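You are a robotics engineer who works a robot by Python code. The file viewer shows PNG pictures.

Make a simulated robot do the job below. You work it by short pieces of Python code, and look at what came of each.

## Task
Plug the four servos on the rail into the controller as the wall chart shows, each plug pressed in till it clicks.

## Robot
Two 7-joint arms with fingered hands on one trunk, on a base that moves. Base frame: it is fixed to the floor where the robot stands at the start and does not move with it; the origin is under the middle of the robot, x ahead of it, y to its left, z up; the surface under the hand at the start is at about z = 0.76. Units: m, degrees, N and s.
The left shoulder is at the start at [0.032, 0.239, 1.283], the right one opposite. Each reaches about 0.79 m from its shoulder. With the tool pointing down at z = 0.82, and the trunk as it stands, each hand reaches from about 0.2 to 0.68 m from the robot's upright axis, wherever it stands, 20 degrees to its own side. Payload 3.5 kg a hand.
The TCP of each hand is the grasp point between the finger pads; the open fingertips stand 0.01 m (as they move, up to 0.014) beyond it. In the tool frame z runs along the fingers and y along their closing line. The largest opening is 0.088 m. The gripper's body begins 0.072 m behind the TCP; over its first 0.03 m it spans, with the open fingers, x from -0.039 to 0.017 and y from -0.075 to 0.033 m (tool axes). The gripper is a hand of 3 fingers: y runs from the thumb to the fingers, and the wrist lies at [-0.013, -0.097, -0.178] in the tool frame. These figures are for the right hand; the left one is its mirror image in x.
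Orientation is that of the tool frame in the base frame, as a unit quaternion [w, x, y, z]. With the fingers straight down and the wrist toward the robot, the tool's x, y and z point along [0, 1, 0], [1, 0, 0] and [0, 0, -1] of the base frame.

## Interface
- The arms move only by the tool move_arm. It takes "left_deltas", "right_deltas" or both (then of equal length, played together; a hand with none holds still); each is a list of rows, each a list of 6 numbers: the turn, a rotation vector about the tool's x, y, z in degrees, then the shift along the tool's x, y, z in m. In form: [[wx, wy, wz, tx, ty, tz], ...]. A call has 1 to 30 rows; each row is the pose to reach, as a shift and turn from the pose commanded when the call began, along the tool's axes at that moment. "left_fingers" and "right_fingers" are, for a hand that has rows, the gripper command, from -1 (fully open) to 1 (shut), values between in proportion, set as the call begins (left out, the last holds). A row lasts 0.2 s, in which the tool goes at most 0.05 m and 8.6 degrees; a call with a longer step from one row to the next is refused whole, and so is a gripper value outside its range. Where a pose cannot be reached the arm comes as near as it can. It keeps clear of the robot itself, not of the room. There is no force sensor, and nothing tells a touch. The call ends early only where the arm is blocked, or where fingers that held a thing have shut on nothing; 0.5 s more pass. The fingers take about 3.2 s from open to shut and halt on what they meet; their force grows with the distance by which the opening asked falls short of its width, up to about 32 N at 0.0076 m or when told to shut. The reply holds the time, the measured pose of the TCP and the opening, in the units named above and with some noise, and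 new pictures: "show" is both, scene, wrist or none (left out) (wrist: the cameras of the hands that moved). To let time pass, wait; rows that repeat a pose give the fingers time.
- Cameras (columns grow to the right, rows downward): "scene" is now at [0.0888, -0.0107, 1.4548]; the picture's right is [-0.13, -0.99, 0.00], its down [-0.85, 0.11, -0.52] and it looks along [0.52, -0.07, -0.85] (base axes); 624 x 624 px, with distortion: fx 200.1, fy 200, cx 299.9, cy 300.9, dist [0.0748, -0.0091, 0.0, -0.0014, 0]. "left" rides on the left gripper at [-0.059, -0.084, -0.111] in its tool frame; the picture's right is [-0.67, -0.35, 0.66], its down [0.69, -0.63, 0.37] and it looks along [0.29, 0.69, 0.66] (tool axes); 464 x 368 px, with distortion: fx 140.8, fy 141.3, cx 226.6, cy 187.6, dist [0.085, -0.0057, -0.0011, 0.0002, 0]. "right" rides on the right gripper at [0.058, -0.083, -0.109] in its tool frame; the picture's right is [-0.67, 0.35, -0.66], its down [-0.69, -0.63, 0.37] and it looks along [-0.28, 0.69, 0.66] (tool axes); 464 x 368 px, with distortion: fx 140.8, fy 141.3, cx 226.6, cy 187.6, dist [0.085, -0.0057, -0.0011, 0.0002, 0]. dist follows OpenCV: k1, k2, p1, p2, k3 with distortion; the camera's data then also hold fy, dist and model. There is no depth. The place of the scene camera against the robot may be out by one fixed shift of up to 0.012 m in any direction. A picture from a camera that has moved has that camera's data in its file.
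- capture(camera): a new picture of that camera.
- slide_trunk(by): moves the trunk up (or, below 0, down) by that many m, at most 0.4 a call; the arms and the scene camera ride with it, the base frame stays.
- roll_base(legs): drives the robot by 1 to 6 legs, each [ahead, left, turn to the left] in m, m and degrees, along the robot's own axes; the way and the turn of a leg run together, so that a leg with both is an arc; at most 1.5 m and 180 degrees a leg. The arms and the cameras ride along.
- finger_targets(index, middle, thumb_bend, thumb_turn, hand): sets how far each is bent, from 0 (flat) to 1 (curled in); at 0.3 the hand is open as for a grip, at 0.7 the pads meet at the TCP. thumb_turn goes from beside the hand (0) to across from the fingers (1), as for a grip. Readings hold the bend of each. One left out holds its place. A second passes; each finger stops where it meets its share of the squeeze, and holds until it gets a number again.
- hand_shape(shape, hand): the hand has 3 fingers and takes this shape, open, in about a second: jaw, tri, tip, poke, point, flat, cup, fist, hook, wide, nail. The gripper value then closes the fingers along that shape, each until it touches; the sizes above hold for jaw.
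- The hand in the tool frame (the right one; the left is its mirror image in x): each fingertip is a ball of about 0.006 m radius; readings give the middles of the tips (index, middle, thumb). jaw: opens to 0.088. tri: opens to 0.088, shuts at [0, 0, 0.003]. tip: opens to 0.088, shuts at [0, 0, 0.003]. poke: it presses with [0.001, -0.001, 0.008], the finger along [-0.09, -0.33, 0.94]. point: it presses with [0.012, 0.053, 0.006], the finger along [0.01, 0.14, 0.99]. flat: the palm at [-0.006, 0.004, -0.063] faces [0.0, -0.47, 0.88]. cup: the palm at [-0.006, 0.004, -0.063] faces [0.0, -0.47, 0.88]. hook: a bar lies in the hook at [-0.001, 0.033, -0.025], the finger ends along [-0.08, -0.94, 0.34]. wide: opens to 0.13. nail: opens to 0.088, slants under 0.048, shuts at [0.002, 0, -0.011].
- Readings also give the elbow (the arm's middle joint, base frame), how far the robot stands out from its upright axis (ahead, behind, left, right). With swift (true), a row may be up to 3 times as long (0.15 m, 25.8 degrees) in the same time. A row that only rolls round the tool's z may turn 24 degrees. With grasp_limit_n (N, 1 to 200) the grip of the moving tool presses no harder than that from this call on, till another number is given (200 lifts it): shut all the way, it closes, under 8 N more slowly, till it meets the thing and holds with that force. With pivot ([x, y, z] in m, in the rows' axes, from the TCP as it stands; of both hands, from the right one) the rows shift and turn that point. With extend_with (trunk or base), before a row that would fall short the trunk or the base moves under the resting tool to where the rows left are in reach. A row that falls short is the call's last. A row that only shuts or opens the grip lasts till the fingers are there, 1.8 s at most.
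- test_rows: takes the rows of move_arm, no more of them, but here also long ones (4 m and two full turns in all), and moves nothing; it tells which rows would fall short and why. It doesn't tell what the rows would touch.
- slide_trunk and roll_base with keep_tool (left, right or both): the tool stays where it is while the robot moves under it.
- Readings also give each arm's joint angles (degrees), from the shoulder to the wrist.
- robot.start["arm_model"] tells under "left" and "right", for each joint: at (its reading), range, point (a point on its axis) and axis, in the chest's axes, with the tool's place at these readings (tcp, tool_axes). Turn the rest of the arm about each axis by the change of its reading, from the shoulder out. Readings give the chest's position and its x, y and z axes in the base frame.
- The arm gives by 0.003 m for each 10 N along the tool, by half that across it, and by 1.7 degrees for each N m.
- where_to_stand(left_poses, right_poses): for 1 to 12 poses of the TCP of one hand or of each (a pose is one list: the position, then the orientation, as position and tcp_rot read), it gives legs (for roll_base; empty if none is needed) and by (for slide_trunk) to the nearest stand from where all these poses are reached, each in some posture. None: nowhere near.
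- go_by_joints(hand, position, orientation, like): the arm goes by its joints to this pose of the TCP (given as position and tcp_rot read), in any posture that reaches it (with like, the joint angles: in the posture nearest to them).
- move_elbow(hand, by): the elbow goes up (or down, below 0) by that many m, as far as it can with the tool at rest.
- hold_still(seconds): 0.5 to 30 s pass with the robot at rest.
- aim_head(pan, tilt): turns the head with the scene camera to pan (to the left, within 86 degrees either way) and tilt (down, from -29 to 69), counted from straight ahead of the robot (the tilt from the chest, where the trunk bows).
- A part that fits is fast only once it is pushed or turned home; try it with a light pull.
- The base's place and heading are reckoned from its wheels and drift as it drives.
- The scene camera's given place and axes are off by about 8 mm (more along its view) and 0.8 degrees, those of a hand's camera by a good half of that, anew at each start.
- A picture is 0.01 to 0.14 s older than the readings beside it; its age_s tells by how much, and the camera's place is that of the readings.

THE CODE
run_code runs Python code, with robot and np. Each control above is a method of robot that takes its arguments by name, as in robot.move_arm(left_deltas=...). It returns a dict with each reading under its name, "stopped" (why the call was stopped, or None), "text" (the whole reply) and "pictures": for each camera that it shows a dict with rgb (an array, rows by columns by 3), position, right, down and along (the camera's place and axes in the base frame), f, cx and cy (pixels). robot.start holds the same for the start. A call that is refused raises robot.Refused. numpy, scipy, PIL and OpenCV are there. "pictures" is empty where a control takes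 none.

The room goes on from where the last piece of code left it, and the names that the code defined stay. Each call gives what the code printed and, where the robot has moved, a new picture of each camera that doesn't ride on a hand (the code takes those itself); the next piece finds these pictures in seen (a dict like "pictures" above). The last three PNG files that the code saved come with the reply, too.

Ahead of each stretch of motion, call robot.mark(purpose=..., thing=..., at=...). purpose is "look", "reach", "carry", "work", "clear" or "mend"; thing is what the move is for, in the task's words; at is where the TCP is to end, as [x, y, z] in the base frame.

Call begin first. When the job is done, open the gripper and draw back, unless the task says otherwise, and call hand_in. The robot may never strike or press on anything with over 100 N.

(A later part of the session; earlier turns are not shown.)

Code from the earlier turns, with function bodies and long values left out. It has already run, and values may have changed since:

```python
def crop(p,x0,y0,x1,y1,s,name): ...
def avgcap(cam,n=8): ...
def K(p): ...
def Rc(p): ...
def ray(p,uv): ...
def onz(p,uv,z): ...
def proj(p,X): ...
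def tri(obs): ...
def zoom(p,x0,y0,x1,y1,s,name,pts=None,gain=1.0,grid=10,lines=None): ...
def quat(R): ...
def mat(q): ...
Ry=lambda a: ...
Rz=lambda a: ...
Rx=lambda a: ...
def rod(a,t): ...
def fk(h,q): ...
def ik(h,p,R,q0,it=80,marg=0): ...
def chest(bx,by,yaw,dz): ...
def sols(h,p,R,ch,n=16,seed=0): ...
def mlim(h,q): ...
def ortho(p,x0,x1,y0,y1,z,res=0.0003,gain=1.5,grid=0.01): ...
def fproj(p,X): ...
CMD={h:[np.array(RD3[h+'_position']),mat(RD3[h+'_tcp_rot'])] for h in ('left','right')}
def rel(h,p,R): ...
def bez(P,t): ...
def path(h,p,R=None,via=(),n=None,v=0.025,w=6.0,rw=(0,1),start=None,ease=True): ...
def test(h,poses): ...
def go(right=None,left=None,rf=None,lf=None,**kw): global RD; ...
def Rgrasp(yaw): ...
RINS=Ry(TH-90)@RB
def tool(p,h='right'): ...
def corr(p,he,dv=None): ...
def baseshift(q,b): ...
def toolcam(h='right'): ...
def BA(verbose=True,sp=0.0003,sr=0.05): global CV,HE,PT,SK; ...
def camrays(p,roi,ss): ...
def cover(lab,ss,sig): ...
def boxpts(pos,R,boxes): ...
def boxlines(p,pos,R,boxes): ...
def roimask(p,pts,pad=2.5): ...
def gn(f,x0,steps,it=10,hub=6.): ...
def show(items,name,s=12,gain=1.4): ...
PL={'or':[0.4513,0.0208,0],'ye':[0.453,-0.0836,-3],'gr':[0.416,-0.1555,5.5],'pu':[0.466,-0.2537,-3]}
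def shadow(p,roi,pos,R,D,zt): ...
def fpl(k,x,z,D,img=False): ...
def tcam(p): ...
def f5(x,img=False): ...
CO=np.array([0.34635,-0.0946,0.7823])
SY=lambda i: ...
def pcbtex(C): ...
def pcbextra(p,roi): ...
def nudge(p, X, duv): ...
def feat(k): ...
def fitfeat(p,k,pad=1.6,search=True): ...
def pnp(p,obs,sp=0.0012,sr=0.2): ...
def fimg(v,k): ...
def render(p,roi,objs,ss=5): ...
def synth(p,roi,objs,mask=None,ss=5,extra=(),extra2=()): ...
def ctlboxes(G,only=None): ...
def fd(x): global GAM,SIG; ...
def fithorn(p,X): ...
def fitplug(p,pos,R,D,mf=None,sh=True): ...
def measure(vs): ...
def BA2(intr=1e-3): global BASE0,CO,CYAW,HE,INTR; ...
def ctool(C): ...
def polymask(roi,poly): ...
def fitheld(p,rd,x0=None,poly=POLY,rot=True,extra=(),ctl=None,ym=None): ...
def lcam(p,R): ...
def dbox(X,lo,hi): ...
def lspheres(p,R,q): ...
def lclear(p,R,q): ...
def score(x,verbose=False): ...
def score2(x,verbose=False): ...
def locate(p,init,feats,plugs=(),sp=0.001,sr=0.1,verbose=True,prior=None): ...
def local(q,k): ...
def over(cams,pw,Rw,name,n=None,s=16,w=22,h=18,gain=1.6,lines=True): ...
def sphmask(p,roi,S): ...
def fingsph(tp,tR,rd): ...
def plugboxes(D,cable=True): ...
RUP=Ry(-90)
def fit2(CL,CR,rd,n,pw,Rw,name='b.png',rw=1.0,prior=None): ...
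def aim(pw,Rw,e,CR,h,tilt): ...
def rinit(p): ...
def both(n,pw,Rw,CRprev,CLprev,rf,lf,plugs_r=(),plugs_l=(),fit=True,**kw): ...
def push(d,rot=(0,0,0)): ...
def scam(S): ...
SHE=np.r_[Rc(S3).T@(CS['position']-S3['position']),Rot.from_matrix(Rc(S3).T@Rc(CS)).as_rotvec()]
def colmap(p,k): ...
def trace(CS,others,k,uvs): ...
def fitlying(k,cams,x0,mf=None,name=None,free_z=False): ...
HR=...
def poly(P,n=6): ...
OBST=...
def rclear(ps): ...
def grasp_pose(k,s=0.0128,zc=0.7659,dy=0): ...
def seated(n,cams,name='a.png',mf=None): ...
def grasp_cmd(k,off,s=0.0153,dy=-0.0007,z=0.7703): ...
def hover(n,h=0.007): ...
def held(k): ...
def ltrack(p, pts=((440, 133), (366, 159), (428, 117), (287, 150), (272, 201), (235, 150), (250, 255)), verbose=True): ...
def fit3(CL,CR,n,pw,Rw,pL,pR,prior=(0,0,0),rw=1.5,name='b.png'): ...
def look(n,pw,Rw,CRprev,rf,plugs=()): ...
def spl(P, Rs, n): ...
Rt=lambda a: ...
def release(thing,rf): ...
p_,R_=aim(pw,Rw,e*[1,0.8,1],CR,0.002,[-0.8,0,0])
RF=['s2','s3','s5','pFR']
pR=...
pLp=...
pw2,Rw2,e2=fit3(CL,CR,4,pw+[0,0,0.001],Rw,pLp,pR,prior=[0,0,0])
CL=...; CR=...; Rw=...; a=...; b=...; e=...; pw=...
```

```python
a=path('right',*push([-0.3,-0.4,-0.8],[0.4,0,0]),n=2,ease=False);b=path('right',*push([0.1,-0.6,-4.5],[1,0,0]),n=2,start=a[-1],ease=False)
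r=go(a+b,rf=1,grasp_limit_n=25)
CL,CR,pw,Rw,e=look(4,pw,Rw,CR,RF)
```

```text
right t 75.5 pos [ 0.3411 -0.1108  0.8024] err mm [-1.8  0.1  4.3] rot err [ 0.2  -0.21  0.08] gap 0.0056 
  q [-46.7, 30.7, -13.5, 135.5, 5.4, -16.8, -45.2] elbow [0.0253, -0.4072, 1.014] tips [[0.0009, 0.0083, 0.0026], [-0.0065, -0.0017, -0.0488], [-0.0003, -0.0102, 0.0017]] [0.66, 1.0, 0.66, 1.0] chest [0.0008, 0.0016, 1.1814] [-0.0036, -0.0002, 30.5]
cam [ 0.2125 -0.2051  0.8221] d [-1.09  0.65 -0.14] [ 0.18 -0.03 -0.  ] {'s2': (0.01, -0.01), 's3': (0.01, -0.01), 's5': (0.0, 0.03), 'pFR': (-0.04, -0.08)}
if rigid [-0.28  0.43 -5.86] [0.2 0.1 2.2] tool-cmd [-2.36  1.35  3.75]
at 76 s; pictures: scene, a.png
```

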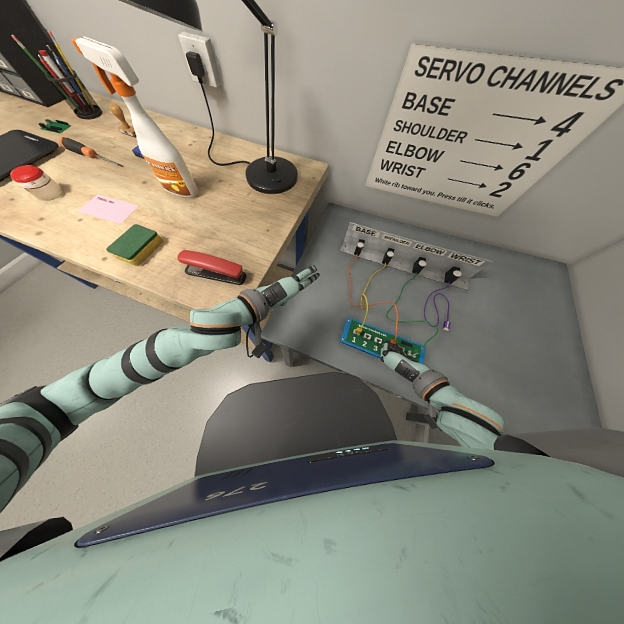

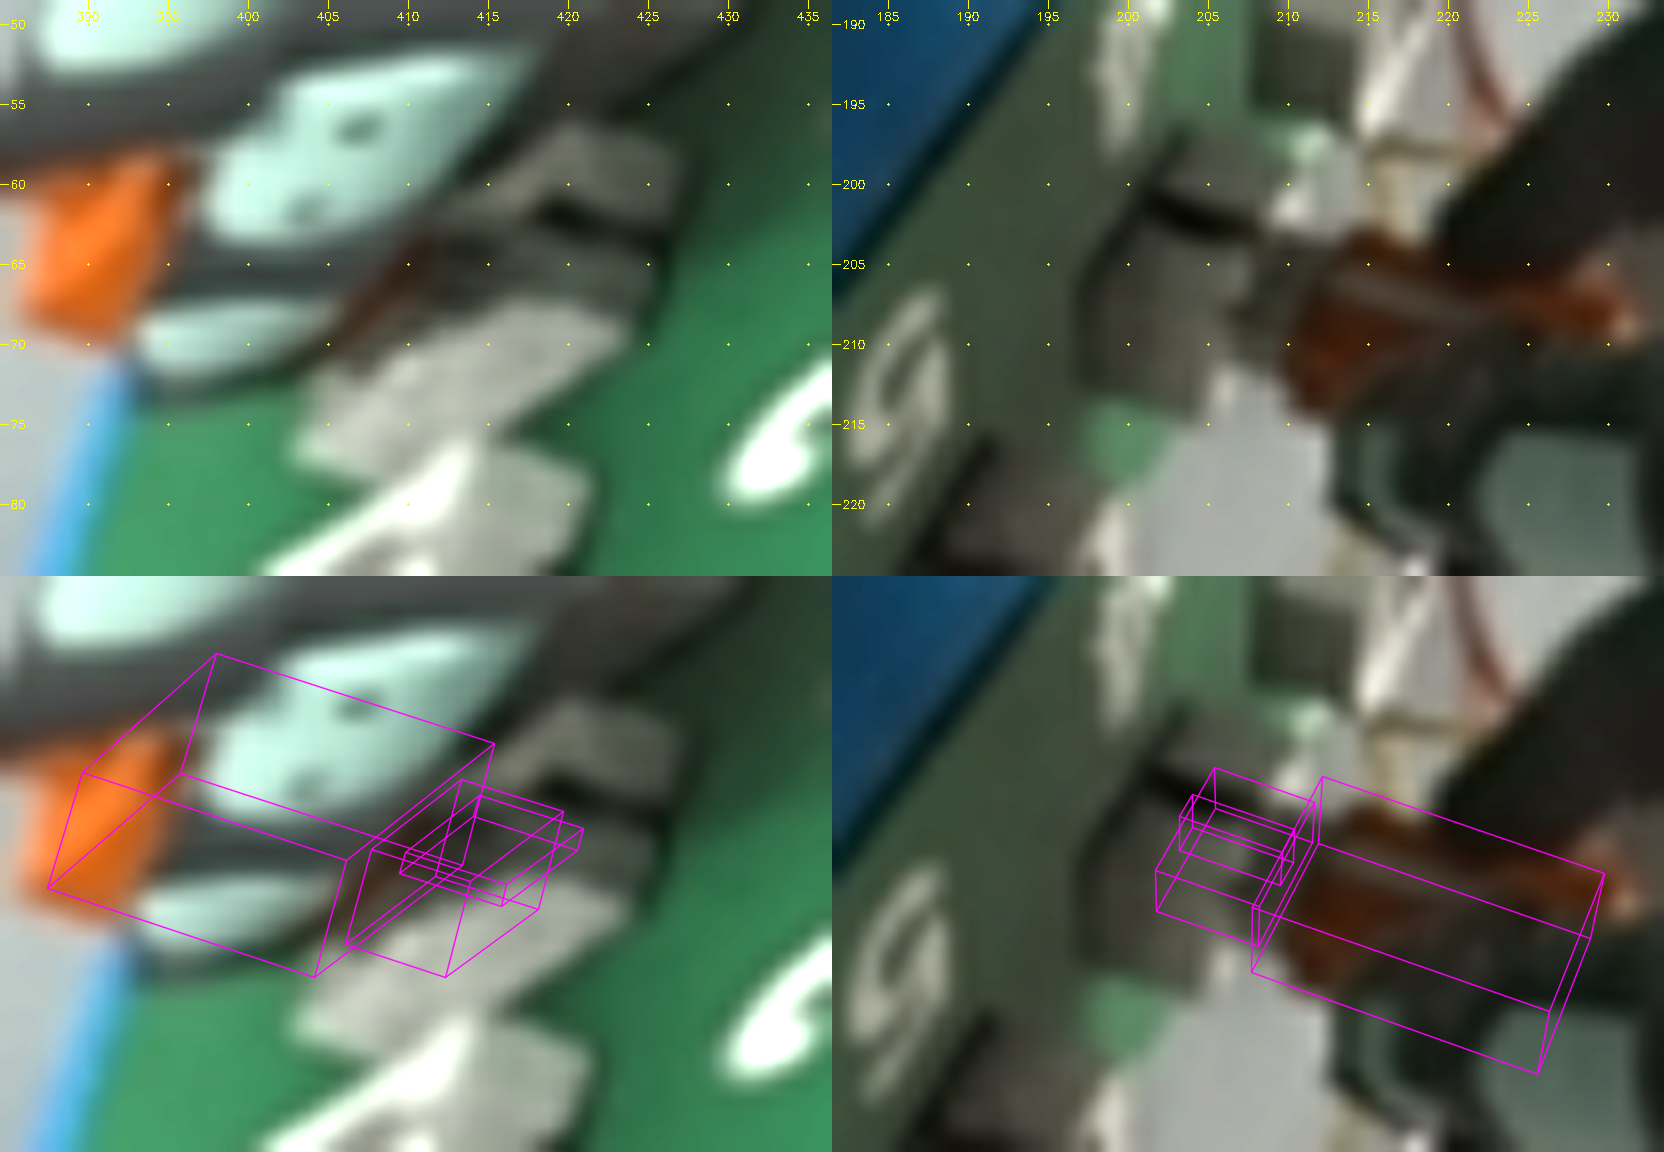

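```python
r=go(path('right',*push([1.0,-0.8,-6.0],[0.7,0,0]),n=3),rf=1,grasp_limit_n=28)
CL,CR,pw,Rw,e=look(4,pw,Rw,CR,RF)
over([CL,CR],CO+[0,SY(4),0],RUP,'a.png',w=26,gain=2.0)
```

```text
right t 76.3 pos [ 0.3419 -0.1109  0.7973] err mm [-2.   1.1  5.2] rot err [ 0.07 -0.11  0.23] gap 0.006 
  q [-46.6, 30.9, -13.5, 134.3, 5.2, -14.9, -45.4] elbow [0.0231, -0.4104, 1.0136] tips [[0.0003, 0.0089, 0.0036], [-0.0065, -0.0017, -0.0488], [-0.0002, -0.0088, 0.0024]] [0.66, 1.0, 0.66, 1.0] chest [0.0006, 0.0016, 1.1814] [-0.0036, -0.0002, 30.5]
cam [ 0.2123 -0.2061  0.8168] d [-1.37  0.18 -0.25] [ 0.04 -0.09 -0.07] {'s2': (-0.06, -0.01), 's3': (0.03, 0.06), 's5': (0.08, -0.03), 'pFR': (-0.14, -0.02)}
if rigid [ -0.34  -0.38 -10.39] [0.6 0.1 2.2] tool-cmd [-3.43  1.41  5.22]
at 76 s; pictures: scene, a.png
```

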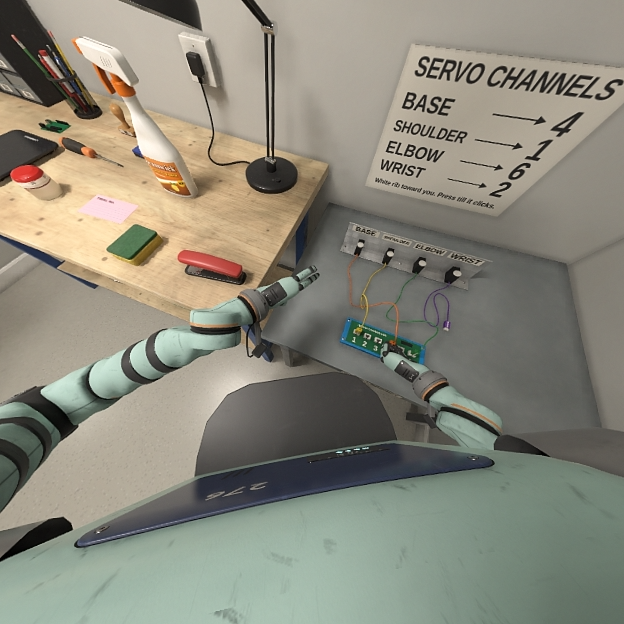

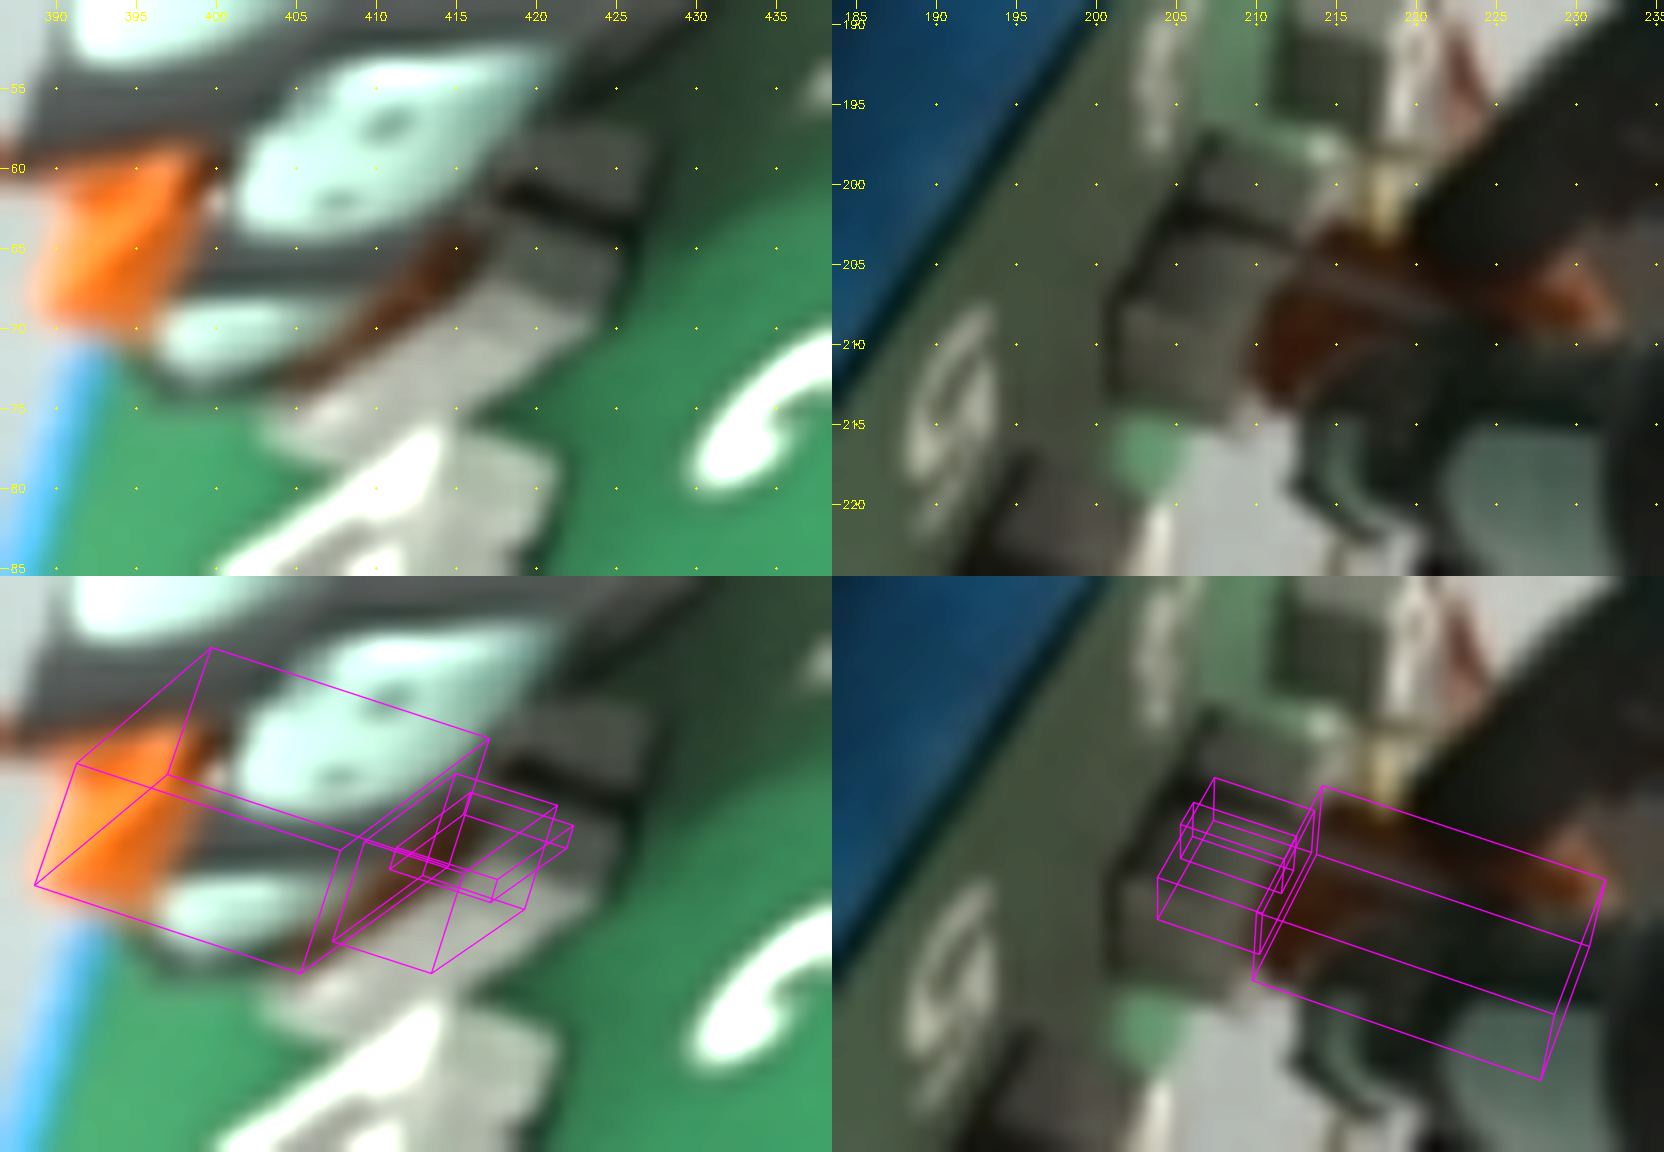

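```python
r=go(path('right',*push([-1.4,0.8,8.6]),n=5),rf=1,grasp_limit_n=18)
CL,CR,pw,Rw,e=look(4,pw,Rw,CR,RF)
over([CL,CR],CO+[0,SY(4),0],RUP,'a.png',w=26,gain=2.0)
S5=avgcap('scene',6);zoom(S5,330,240,465,370,8,'c.png');zoom(CL,260,0,440,220,5,'b.png',gain=1.3)
```

```text
right t 77.8 pos [ 0.3429 -0.1126  0.8015] err mm [ 0.4 -1.4  0.8] rot err [-0.19  0.15  0.24] gap 0.005 
  q [-46.7, 31.2, -13.4, 135.4, 5.6, -16.4, -44.8] elbow [0.0237, -0.411, 1.0163] tips [[0.0009, 0.0081, 0.0039], [-0.0065, -0.0017, -0.0488], [0.0031, -0.0108, 0.0019]] [0.67, 1.0, 0.66, 1.0] chest [0.0031, 0.0, 1.1814] [-0.0036, -0.0003, 30.5]
cam [ 0.2136 -0.206   0.8213] d [-0.36  0.78 -0.38] [ 0.02 -0.13 -0.12] {'s2': (-0.01, -0.04), 's3': (-0.07, 0.04), 's5': (0.14, 0.04), 'pFR': (-0.14, -0.15)}
if rigid [ 0.87 -0.52 -6.76] [0.4 0.4 2.1] tool-cmd [-0.72  0.56  0.27]
at 78 s; pictures: scene, a.png, c.png, b.png
```

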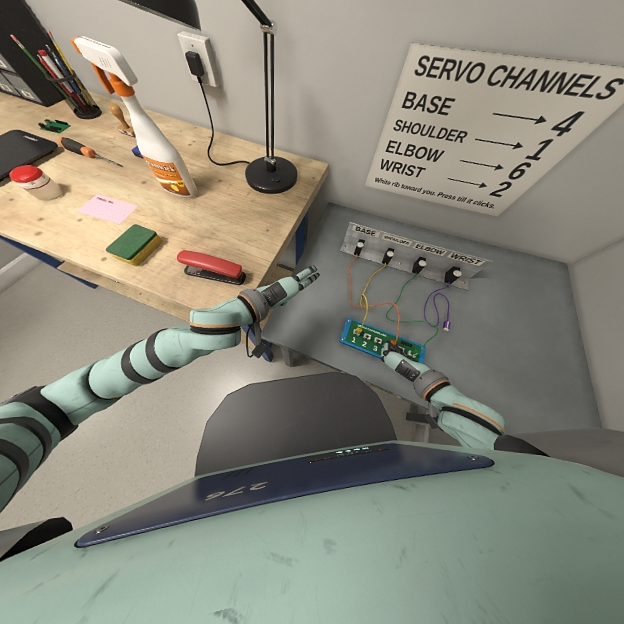

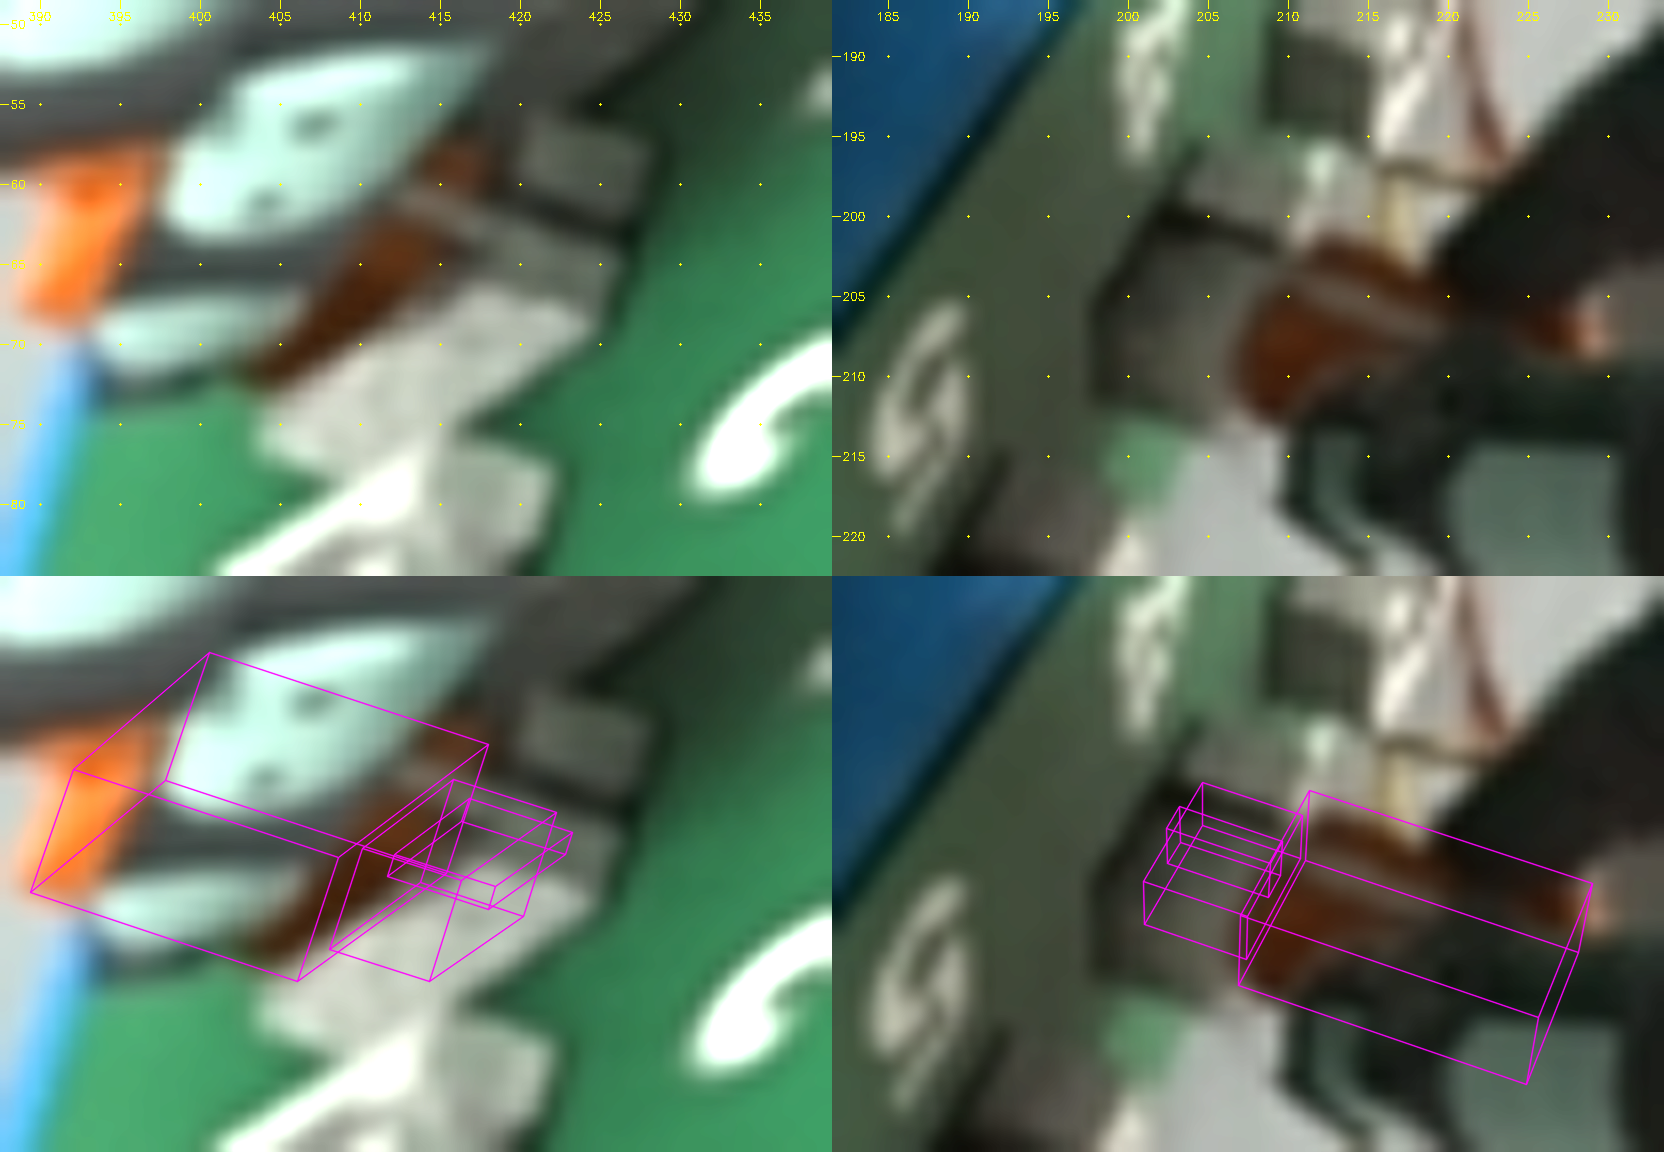

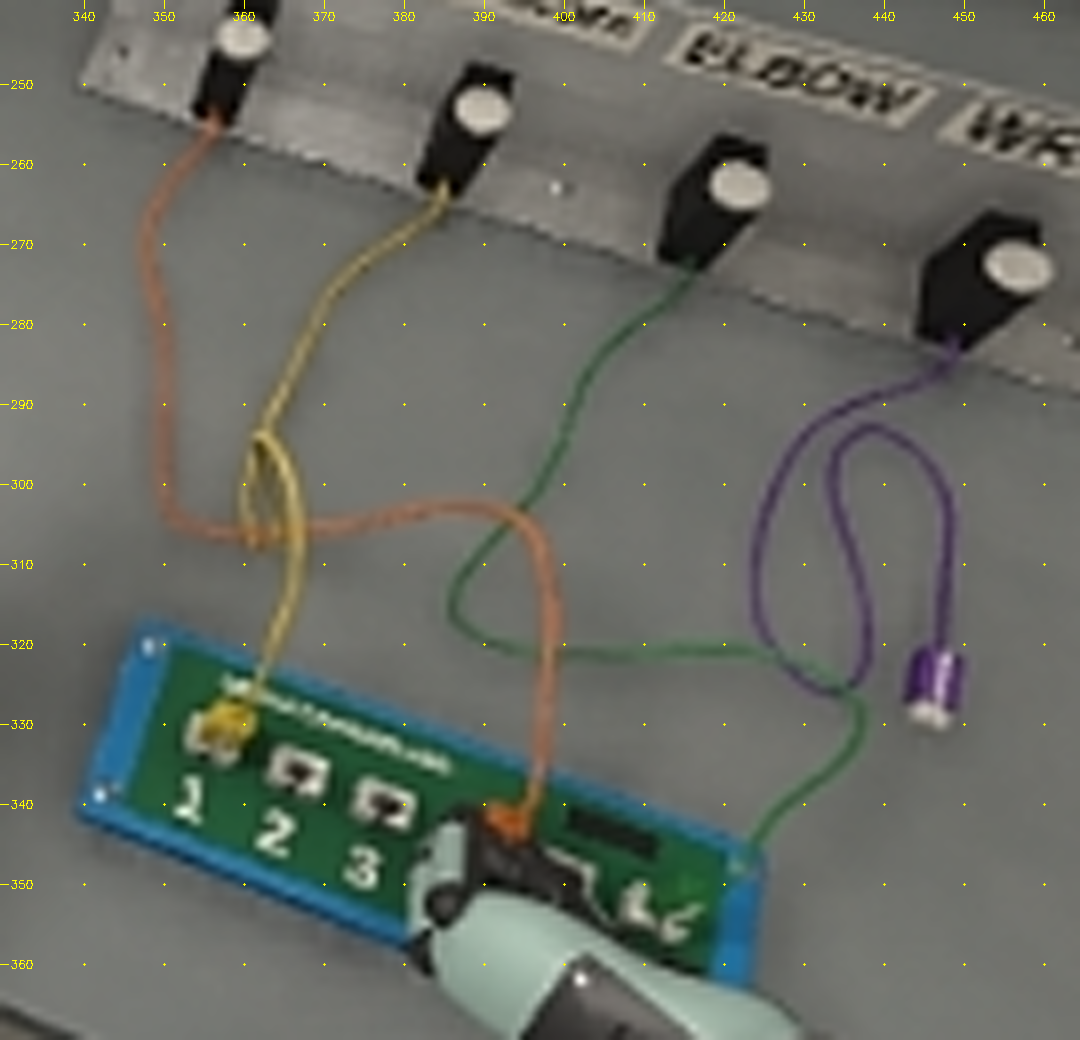

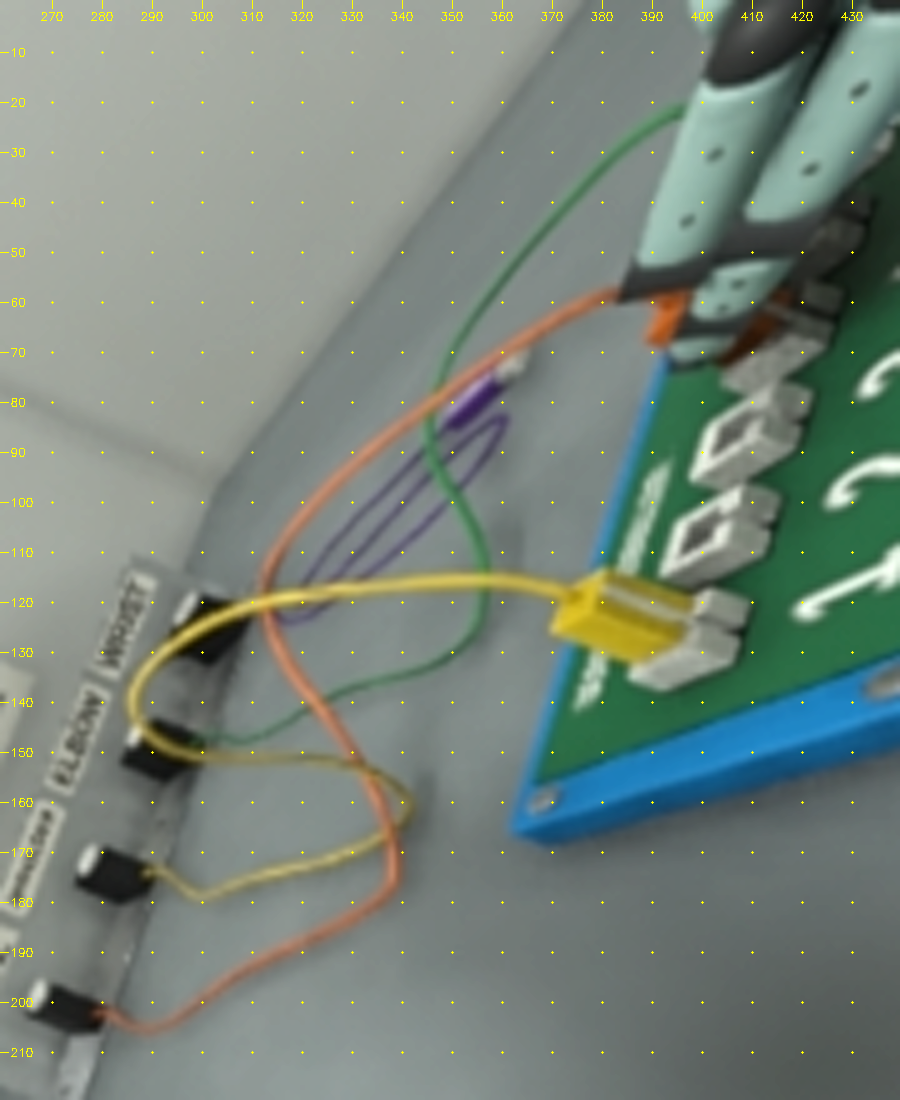

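```python
CS=corr(S5,SHE);CS=nudge(CS,CO+[0,SY(3),0],np.array([377.5,340])-fproj(CS,CO+[0,SY(3),0])[0])
trace(CS,[CL],'or',[(356,306),(368,305.5),(378,304),(388,302.8),(395,304.5),(397.7,312),(398.2,321),(397.3,332),(396,340)])
print(fitlying('pu',[CS],PL['pu']),PL['pu'])
```

```text
(356, 306) [0.431  0.0004 0.769 ] 0.38
(368, 305.5) [ 0.4357 -0.0294  0.789 ] 0.27
(378, 304) [ 0.443 -0.052  0.804] 0.35
(388, 302.8) [ 0.4442 -0.0714  0.826 ] 0.35
(395, 304.5) [ 0.4376 -0.0857  0.84  ] 0.27
(397.7, 312) [ 0.4142 -0.0941  0.847 ] 0.3
(398.2, 321) [ 0.3919 -0.1013  0.843 ] 0.31
(397.3, 332) [ 0.367  -0.1084  0.832 ] 0.35
(396, 340) [ 0.3601 -0.1216  0.797 ] 0.38
pu [ 0.4665 -0.2543 -2.8991  0.7646  0.      0.    ] 3.03 [0.0001 0.0001 0.3941]
[ 0.4665 -0.2543 -2.8991  0.7646  0.      0.    ] [ 0.4658 -0.2547 -3.2063]
at 78 s; pictures: none, as the robot has not moved
```

```python
OBST['or']=poly([[0.4357,-0.029,0.789],[0.443,-0.052,0.804],[0.444,-0.071,0.826],[0.4376,-0.086,0.84],[0.414,-0.094,0.847],[0.392,-0.101,0.843],[0.367,-0.108,0.832],[0.347,-0.11,0.812]])
PLUGGED=[6,1,4]
p0,R0_=CMD['right'];off=np.array([-0.0014,0,0.0025])
g,Rg=grasp_cmd('pu',off,s=0.0148,dy=-0.0003);hv=g+[0.006,0,0.02];pb=p0+[-0.022,0,0.006]
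b=spl([pb,[0.316,-0.15,0.812],[0.322,-0.205,0.818],[0.362,-0.25,0.826],[0.42,-0.272,0.825],[0.468,-0.264,0.81],hv],[R0_,Rt(0),Rt(1),Rt(15),Rt(47),Rt(75),Rg],18)
print(test('right',[(pb,R0_)]+b+[(g,Rg)]));rclear(b+[(g,Rg)])
hv2=hover(2)+[0,0.0005,0.002]
def carryP(start):return spl([start,[0.492,-0.22,0.825],[0.495,-0.15,0.85],[0.482,-0.085,0.86],[0.44,-0.06,0.858],[0.39,-0.058,0.833],hv2],[Rg,Rt(72),Rt(42),Rt(16),Rt(2),Rt(0),RINS],20)
c=carryP(g+[0.004,0,0.02]);rclear(c)
print('nose',[int(1000*min(np.linalg.norm(Q-(p+R@[.015,0,.018]),axis=1).min() for Q in OBST.values())) for p,R in c])
print(test('right',[(pb,R0_)]+b[1::2]+[(g,Rg)]+c[1:]))
```

```text
max step 0.024 7.9
every row is in reach
right fingertips at the last pose, as now bent (base frame): [[0.478, -0.248, 0.767], [0.517, -0.26, 0.804], [0.477, -0.267, 0.77]]
table  [37, 41, 43, 46, 49, 52, 54, 56, 56, 55, 54, 52, 49, 45, 39, 30, 21, 16, -3]
ctl    [20, 24, 27, 27, 29, 39, 47, 53, 58, 62, 66, 71, 76, 82, 87, 92, 96, 99, 92]
plug   [12, 14, 20, 14, 16, 30, 44, 54, 64, 74, 85, 96, 108, 117, 125, 132, 138, 140, 136]
gr     [29, 21, 28, 18, 21, 28, 32, 35, 35, 34, 30, 29, 30, 34, 38, 42, 47, 50, 52]
ye     [72, 91, 112, 131, 148, 162, 175, 185, 193, 199, 203, 208, 211, 209, 208, 206, 204, 204, 198]
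or     [19, 24, 41, 60, 72, 82, 92, 100, 108, 114, 119, 122, 126, 128, 130, 133, 136, 138, 140]
rail   [290, 293, 294, 291, 281, 266, 249, 234, 220, 204, 188, 172, 152, 130, 107, 79, 55, 43, 35]
left   [227, 246, 266, 285, 301, 313, 323, 331, 337, 341, 344, 346, 348, 351, 354, 359, 364, 366, 372]
sh     [258, 257, 261, 267, 272, 274, 281, 292, 308, 328, 352, 378, 408, 439, 471, 503, 526, 539, 544]
max step 0.021 7.3
table  [25, 39, 51, 60, 67, 72, 76, 79, 82, 85, 87, 89, 90, 87, 79, 69, 59, 51, 45, 42]
ctl    [97, 100, 106, 111, 116, 119, 121, 124, 127, 127, 121, 107, 92, 84, 74, 58, 45, 30, 22, 19]
plug   [137, 135, 135, 136, 138, 140, 141, 143, 131, 115, 100, 85, 70, 64, 65, 48, 30, 15, 1, -1]
gr     [44, 41, 44, 50, 55, 57, 62, 67, 75, 83, 80, 68, 61, 60, 64, 70, 76, 76, 80, 83]
ye     [198, 189, 179, 169, 157, 144, 130, 115, 100, 85, 68, 49, 27, 8, 0, -7, -4, -5, 2, 1]
or     [129, 116, 105, 94, 84, 73, 64, 57, 52, 49, 46, 38, 22, 9, 4, 6, 10, 17, 23, 27]
rail   [54, 77, 94, 106, 111, 115, 119, 121, 121, 123, 129, 141, 157, 175, 192, 209, 226, 245, 259, 267]
left   [356, 338, 321, 305, 289, 272, 256, 239, 222, 205, 187, 168, 150, 139, 137, 141, 147, 153, 157, 160]
sh     [522, 496, 469, 443, 417, 392, 369, 347, 327, 309, 290, 272, 256, 247, 244, 245, 247, 249, 251, 253]
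nose [51, 41, 36, 37, 41, 46, 53, 64, 65, 56, 47, 35, 21, 14, 21, 36, 54, 43, 37, 36]
every row is in reach
right fingertips at the last pose, as now bent (base frame): [[0.344, -0.043, 0.811], [0.307, -0.053, 0.85], [0.341, -0.062, 0.811]]
at 78 s; pictures: scene
```

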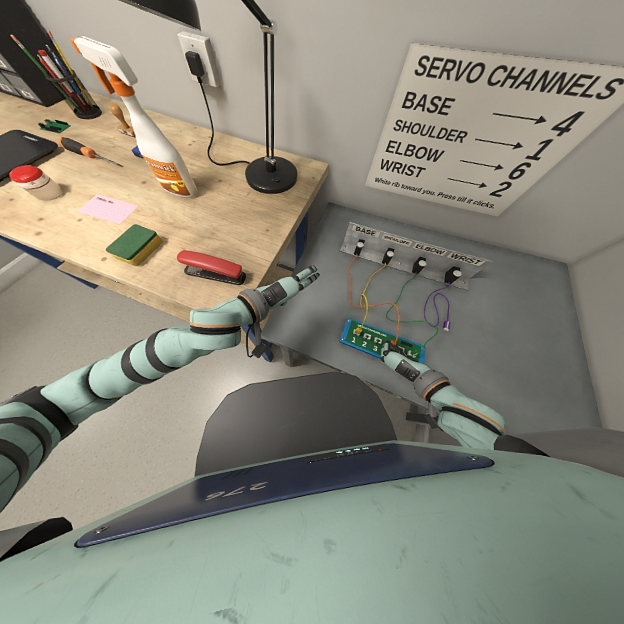

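```python
r=release('BASE servo plug',0.48)
robot.mark(purpose='reach',thing='WRIST servo plug',at=hv.tolist())
r=go(b)
RC1=avgcap('right',8);LC1=avgcap('left',8);CL=ltrack(LC1)
CC1=locate(RC1,rinit(RC1),['s2','s3','s5','chip','pBR','pFR'],[],0.0008,0.1);tp,tR=ctool(CC1);off=tp-CMD['right'][0];print(off*1e3)
x=fitlying('pu',[CC1],PL['pu'],mf=[lambda c,roi:polymask(roi,[(193,203),(220,205),(221,214),(212,214.5),(206,219),(198,215.5),(193,214)])])
zoom(RC1,70,70,330,280,5,'b.png',grid=20,gain=1.3)
_=seated(4,[CL,CC1])
```

```text
right t 80.7 pos [ 0.3195 -0.1111  0.8083] err mm [-1.   0.1  1.6] rot err [0.01 0.05 0.08] gap 0.0233 
  q [-51.1, 29.4, -14.8, 137.6, 2.8, -14.6, -46.6] elbow [0.0035, -0.4093, 1.0281] tips [[0.0007, 0.017, 0.003], [-0.007, -0.0027, -0.041], [0.0, -0.0189, 0.003]] [0.59, 0.93, 0.59, 1.0] chest [0.0014, 0.0009, 1.1803] [-0.0036, -0.0002, 30.5]
right t 86.4 pos [ 0.4871 -0.2568  0.7897] err mm [-0.9 -1.   1.9] rot err [-0.06  0.07  0.2 ] gap 0.0233 
  q [16.0, 71.8, -36.2, 60.7, -80.2, 103.2, 72.8] elbow [0.3572, -0.3941, 1.0765] tips [[0.0007, 0.017, 0.003], [-0.007, -0.0027, -0.041], [0.0, -0.0189, 0.003]] [0.59, 0.93, 0.59, 1.0] chest [0.0036, 0.0005, 1.1809] [-0.0036, -0.0002, 30.5]
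(440, 133) [-0.27  0.23] 1.8; (366, 159) [-0.    0.17] 1.6; (287, 150) [ 0.09 -0.41] 38.2; (272, 201) [0.04 0.09] 2.2; -> [-0.27  0.21  0.15] [-0.02 -0.02 -0.04]
cam [ 0.5072 -0.3512  0.9194] d [ 0.22 -0.87  0.71] [ 0.03  0.01 -0.04] {'s2': (-0.05, 0.1), 's3': (0.13, -0.25), 's5': (0.03, -0.0), 'chip': (-0.02, -0.07), 'pBR': (-0.18, 0.1), 'pFR': (-0.1, 0.24)}
[ 0.0651 -0.2279  3.1349]
pu [ 0.467  -0.2542 -3.0206  0.7646  0.      0.    ] 0.87 [0.     0.     0.1379]
channel 4 body over socket mm [-0.54 -0.33 -0.08] tilt [ 0.7  1.7 -2.9] 4.02
at 86 s; pictures: scene, b.png, a.png
```

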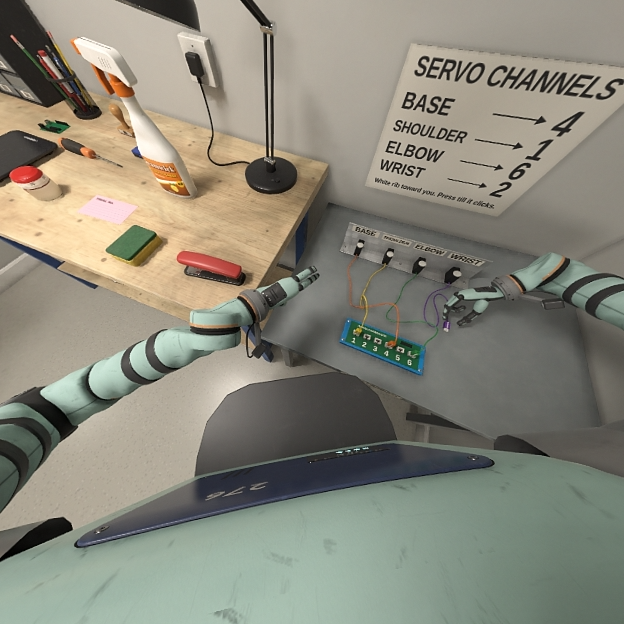

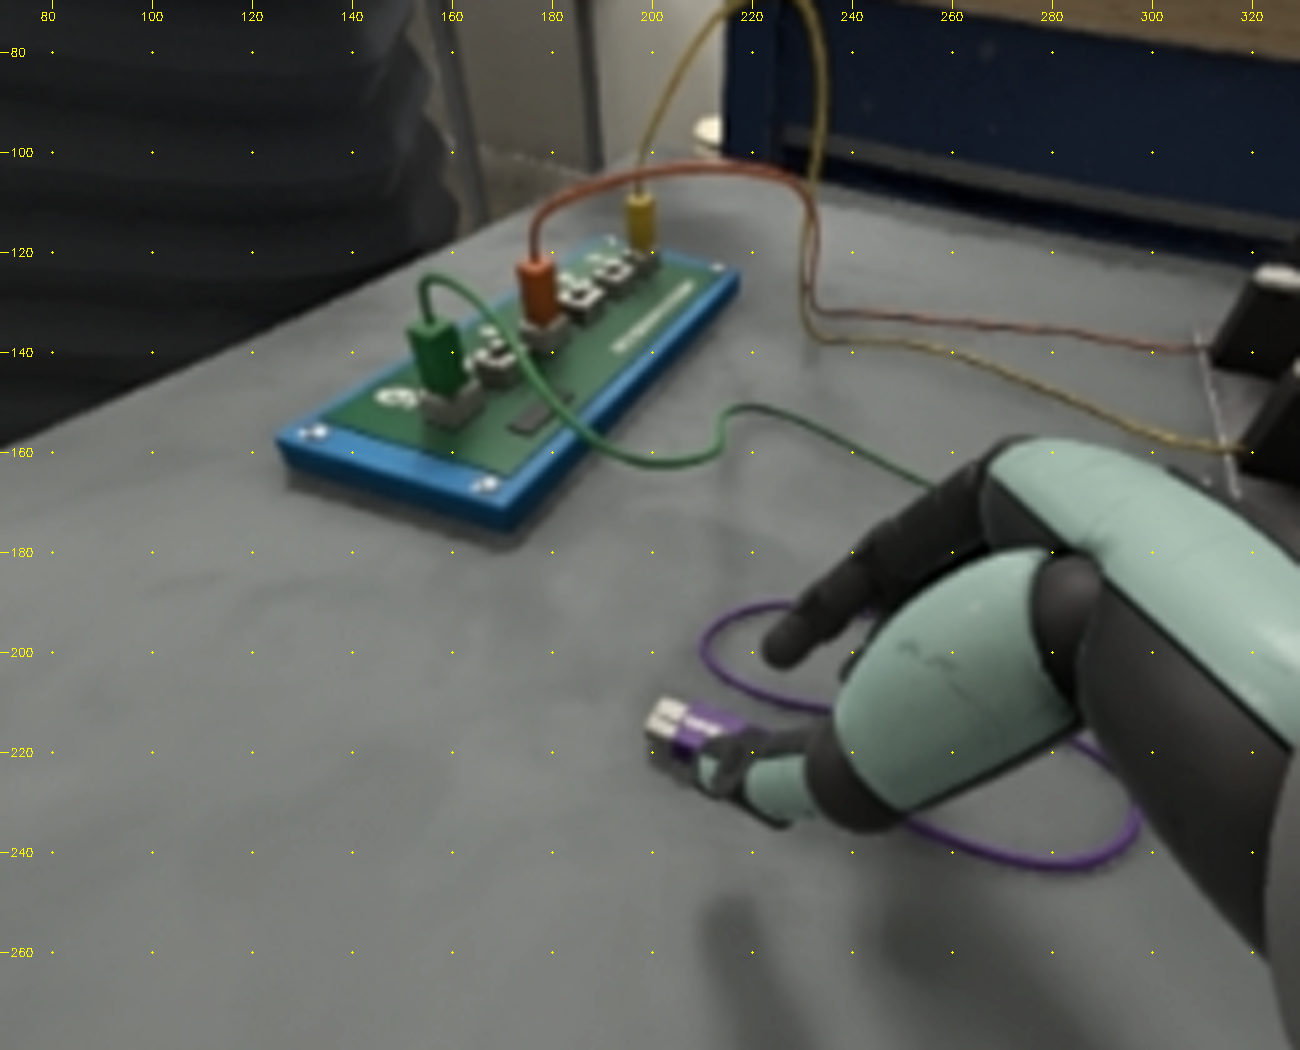

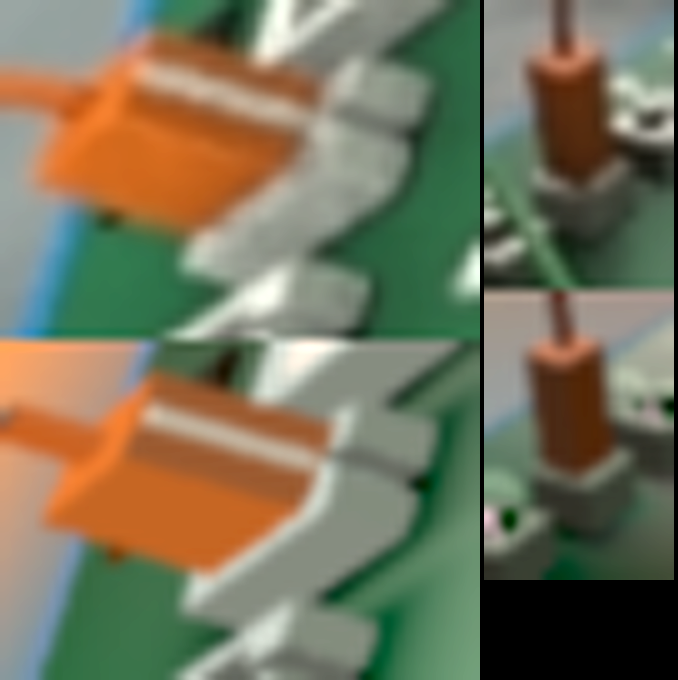

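```python
PL['pu']=x[:3].copy()
print('own loop',[onz(CC1,uv,0.7622) for uv in [(215,205.5),(225,210),(235,212)]])
g,Rg=grasp_cmd('pu',np.r_[off[:2],0.0027],s=0.0148,dy=-0.0006);print(g)
HRopen=HR.copy();HRshut=HR.copy();HRshut[:6,1]=[.0105,-.0105,.021,-.02,.036,-.028]
HR=HRshut
def carryP(start):return spl([start,[0.492,-0.22,0.825],[0.495,-0.15,0.85],[0.482,-0.085,0.861],[0.44,-0.062,0.859],[0.39,-0.061,0.834],hv2],[Rg,Rt(72),Rt(42),Rt(16),Rt(2),Rt(0),RINS],20)
c=carryP(g+[0.004,0,0.02]);rclear(c)
print(test('right',[(g,Rg)]+c+[(hv2+[0,0,-0.022],RINS),(hv2+[-0.025,0,-0.008],RINS)]))
robot.mark(purpose='reach',thing='WRIST servo plug',at=g.tolist())
r=go(path('right',g,Rg,via=[g+[0.001,0,0.008]],n=5))
RC2=avgcap('right',6);CC2=locate(RC2,rinit(RC2),['s2','s3','s5','pBR','pFR'],[],0.0008,0.1);tp,tR=ctool(CC2);print(tp,(tp-g)*1e3)
zoom(RC2,170,180,270,250,12,'a.png',gain=1.5,pts=fproj(tcam(RC2),np.array(r['right_fingertips'])))
```

```text
own loop [array([ 0.4716, -0.2335,  0.7622]), array([ 0.4871, -0.2355,  0.7622]), array([ 0.5009, -0.2334,  0.7622])]
[ 0.4817 -0.2554  0.7676]
max step 0.021 7.4
table  [24, 39, 51, 60, 67, 72, 76, 79, 82, 85, 88, 90, 91, 88, 80, 70, 60, 51, 45, 42]
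ctl    [99, 102, 106, 112, 116, 119, 121, 124, 127, 128, 122, 108, 93, 84, 75, 58, 46, 30, 22, 19]
plug   [140, 138, 137, 137, 138, 139, 141, 143, 132, 116, 101, 86, 71, 65, 66, 48, 32, 17, 9, 6]
gr     [49, 44, 45, 50, 54, 58, 63, 70, 80, 89, 81, 69, 61, 61, 64, 71, 77, 78, 84, 87]
ye     [203, 194, 185, 175, 163, 149, 135, 120, 105, 90, 73, 53, 32, 14, 4, -3, -4, 4, 6, 11]
or     [134, 121, 109, 99, 88, 77, 67, 59, 55, 50, 46, 36, 23, 13, 11, 11, 15, 23, 30, 34]
rail   [54, 77, 94, 106, 111, 115, 119, 121, 121, 123, 129, 141, 158, 176, 193, 210, 227, 245, 259, 267]
left   [361, 343, 327, 311, 294, 278, 261, 244, 227, 210, 192, 173, 156, 145, 144, 149, 154, 159, 162, 164]
sh     [522, 496, 469, 443, 417, 392, 369, 347, 327, 309, 290, 271, 255, 246, 242, 243, 246, 248, 251, 253]
every row is in reach
right fingertips at the last pose, as now bent (base frame): [[0.319, -0.034, 0.805], [0.289, -0.054, 0.837], [0.319, -0.07, 0.805]]
right t 87.7 pos [ 0.4815 -0.2543  0.7701] err mm [-0.2  1.1  2.5] rot err [-0.06  0.07  0.01] gap 0.0234 
  q [16.1, 69.3, -37.2, 58.3, -80.7, 102.2, 71.3] elbow [0.3539, -0.3844, 1.0619] tips [[0.0007, 0.017, 0.003], [-0.007, -0.0027, -0.041], [0.0014, -0.0181, 0.0024]] [0.59, 0.93, 0.59, 1.0] chest [0.0035, 0.0007, 1.181] [-0.0036, -0.0003, 30.5]
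cam [ 0.5018 -0.3517  0.8996] d [ 0.17 -1.02  0.86] [ 0.12  0.01 -0.01] {'s2': (-0.13, 0.03), 's3': (0.24, -0.19), 's5': (0.06, 0.02), 'pBR': (-0.38, 0.0), 'pFR': (-0.12, 0.27)}
[ 0.4824 -0.2562  0.7713] [ 0.7189 -0.7957  3.7271]
at 88 s; pictures: scene, a.png
```

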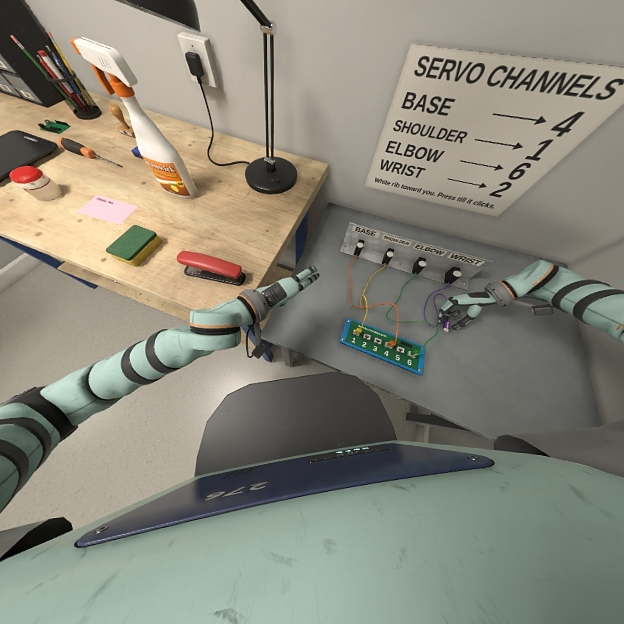

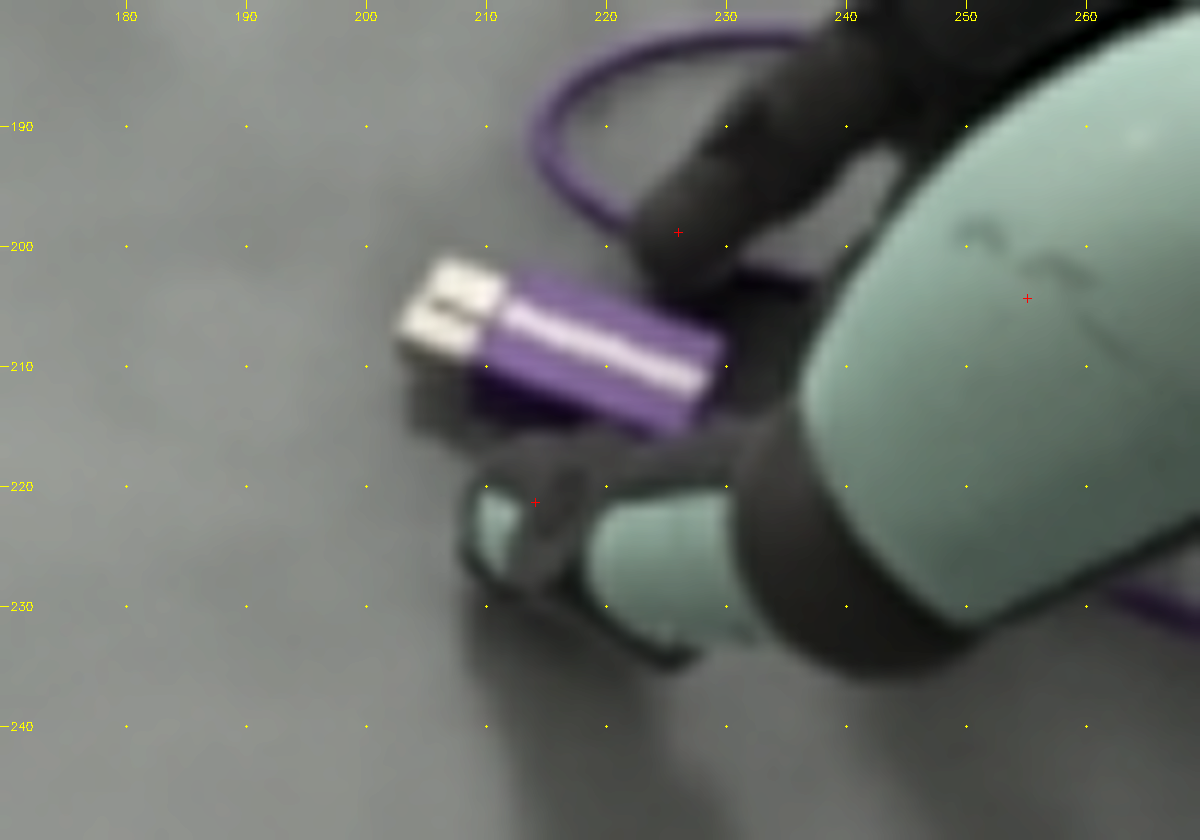

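```python
r=go([(g+[0,0,0.0002],Rg)],rf=1,grasp_limit_n=14)
RC3=avgcap('right',6);RDC3=r;LC3=avgcap('left',6)
zoom(RC3,170,180,270,250,12,'a.png',gain=1.5);zoom(LC3,320,45,400,115,12,'b.png',gain=1.5)
```

```text
right t 89.2 pos [ 0.481  -0.2539  0.7704] err mm [-0.7  1.5  2.6] rot err [-0.06  0.07  0.01] gap 0.0074 
  q [16.2, 69.3, -37.2, 58.4, -80.7, 102.2, 71.5] elbow [0.3539, -0.3844, 1.0619] tips [[0.0018, 0.0103, 0.0034], [-0.0069, -0.0031, -0.0441], [0.0, -0.009, 0.0017]] [0.66, 0.97, 0.66, 1.0] chest [0.002, 0.001, 1.1806] [-0.0036, -0.0003, 30.5]
at 90 s; pictures: scene, a.png, b.png
```

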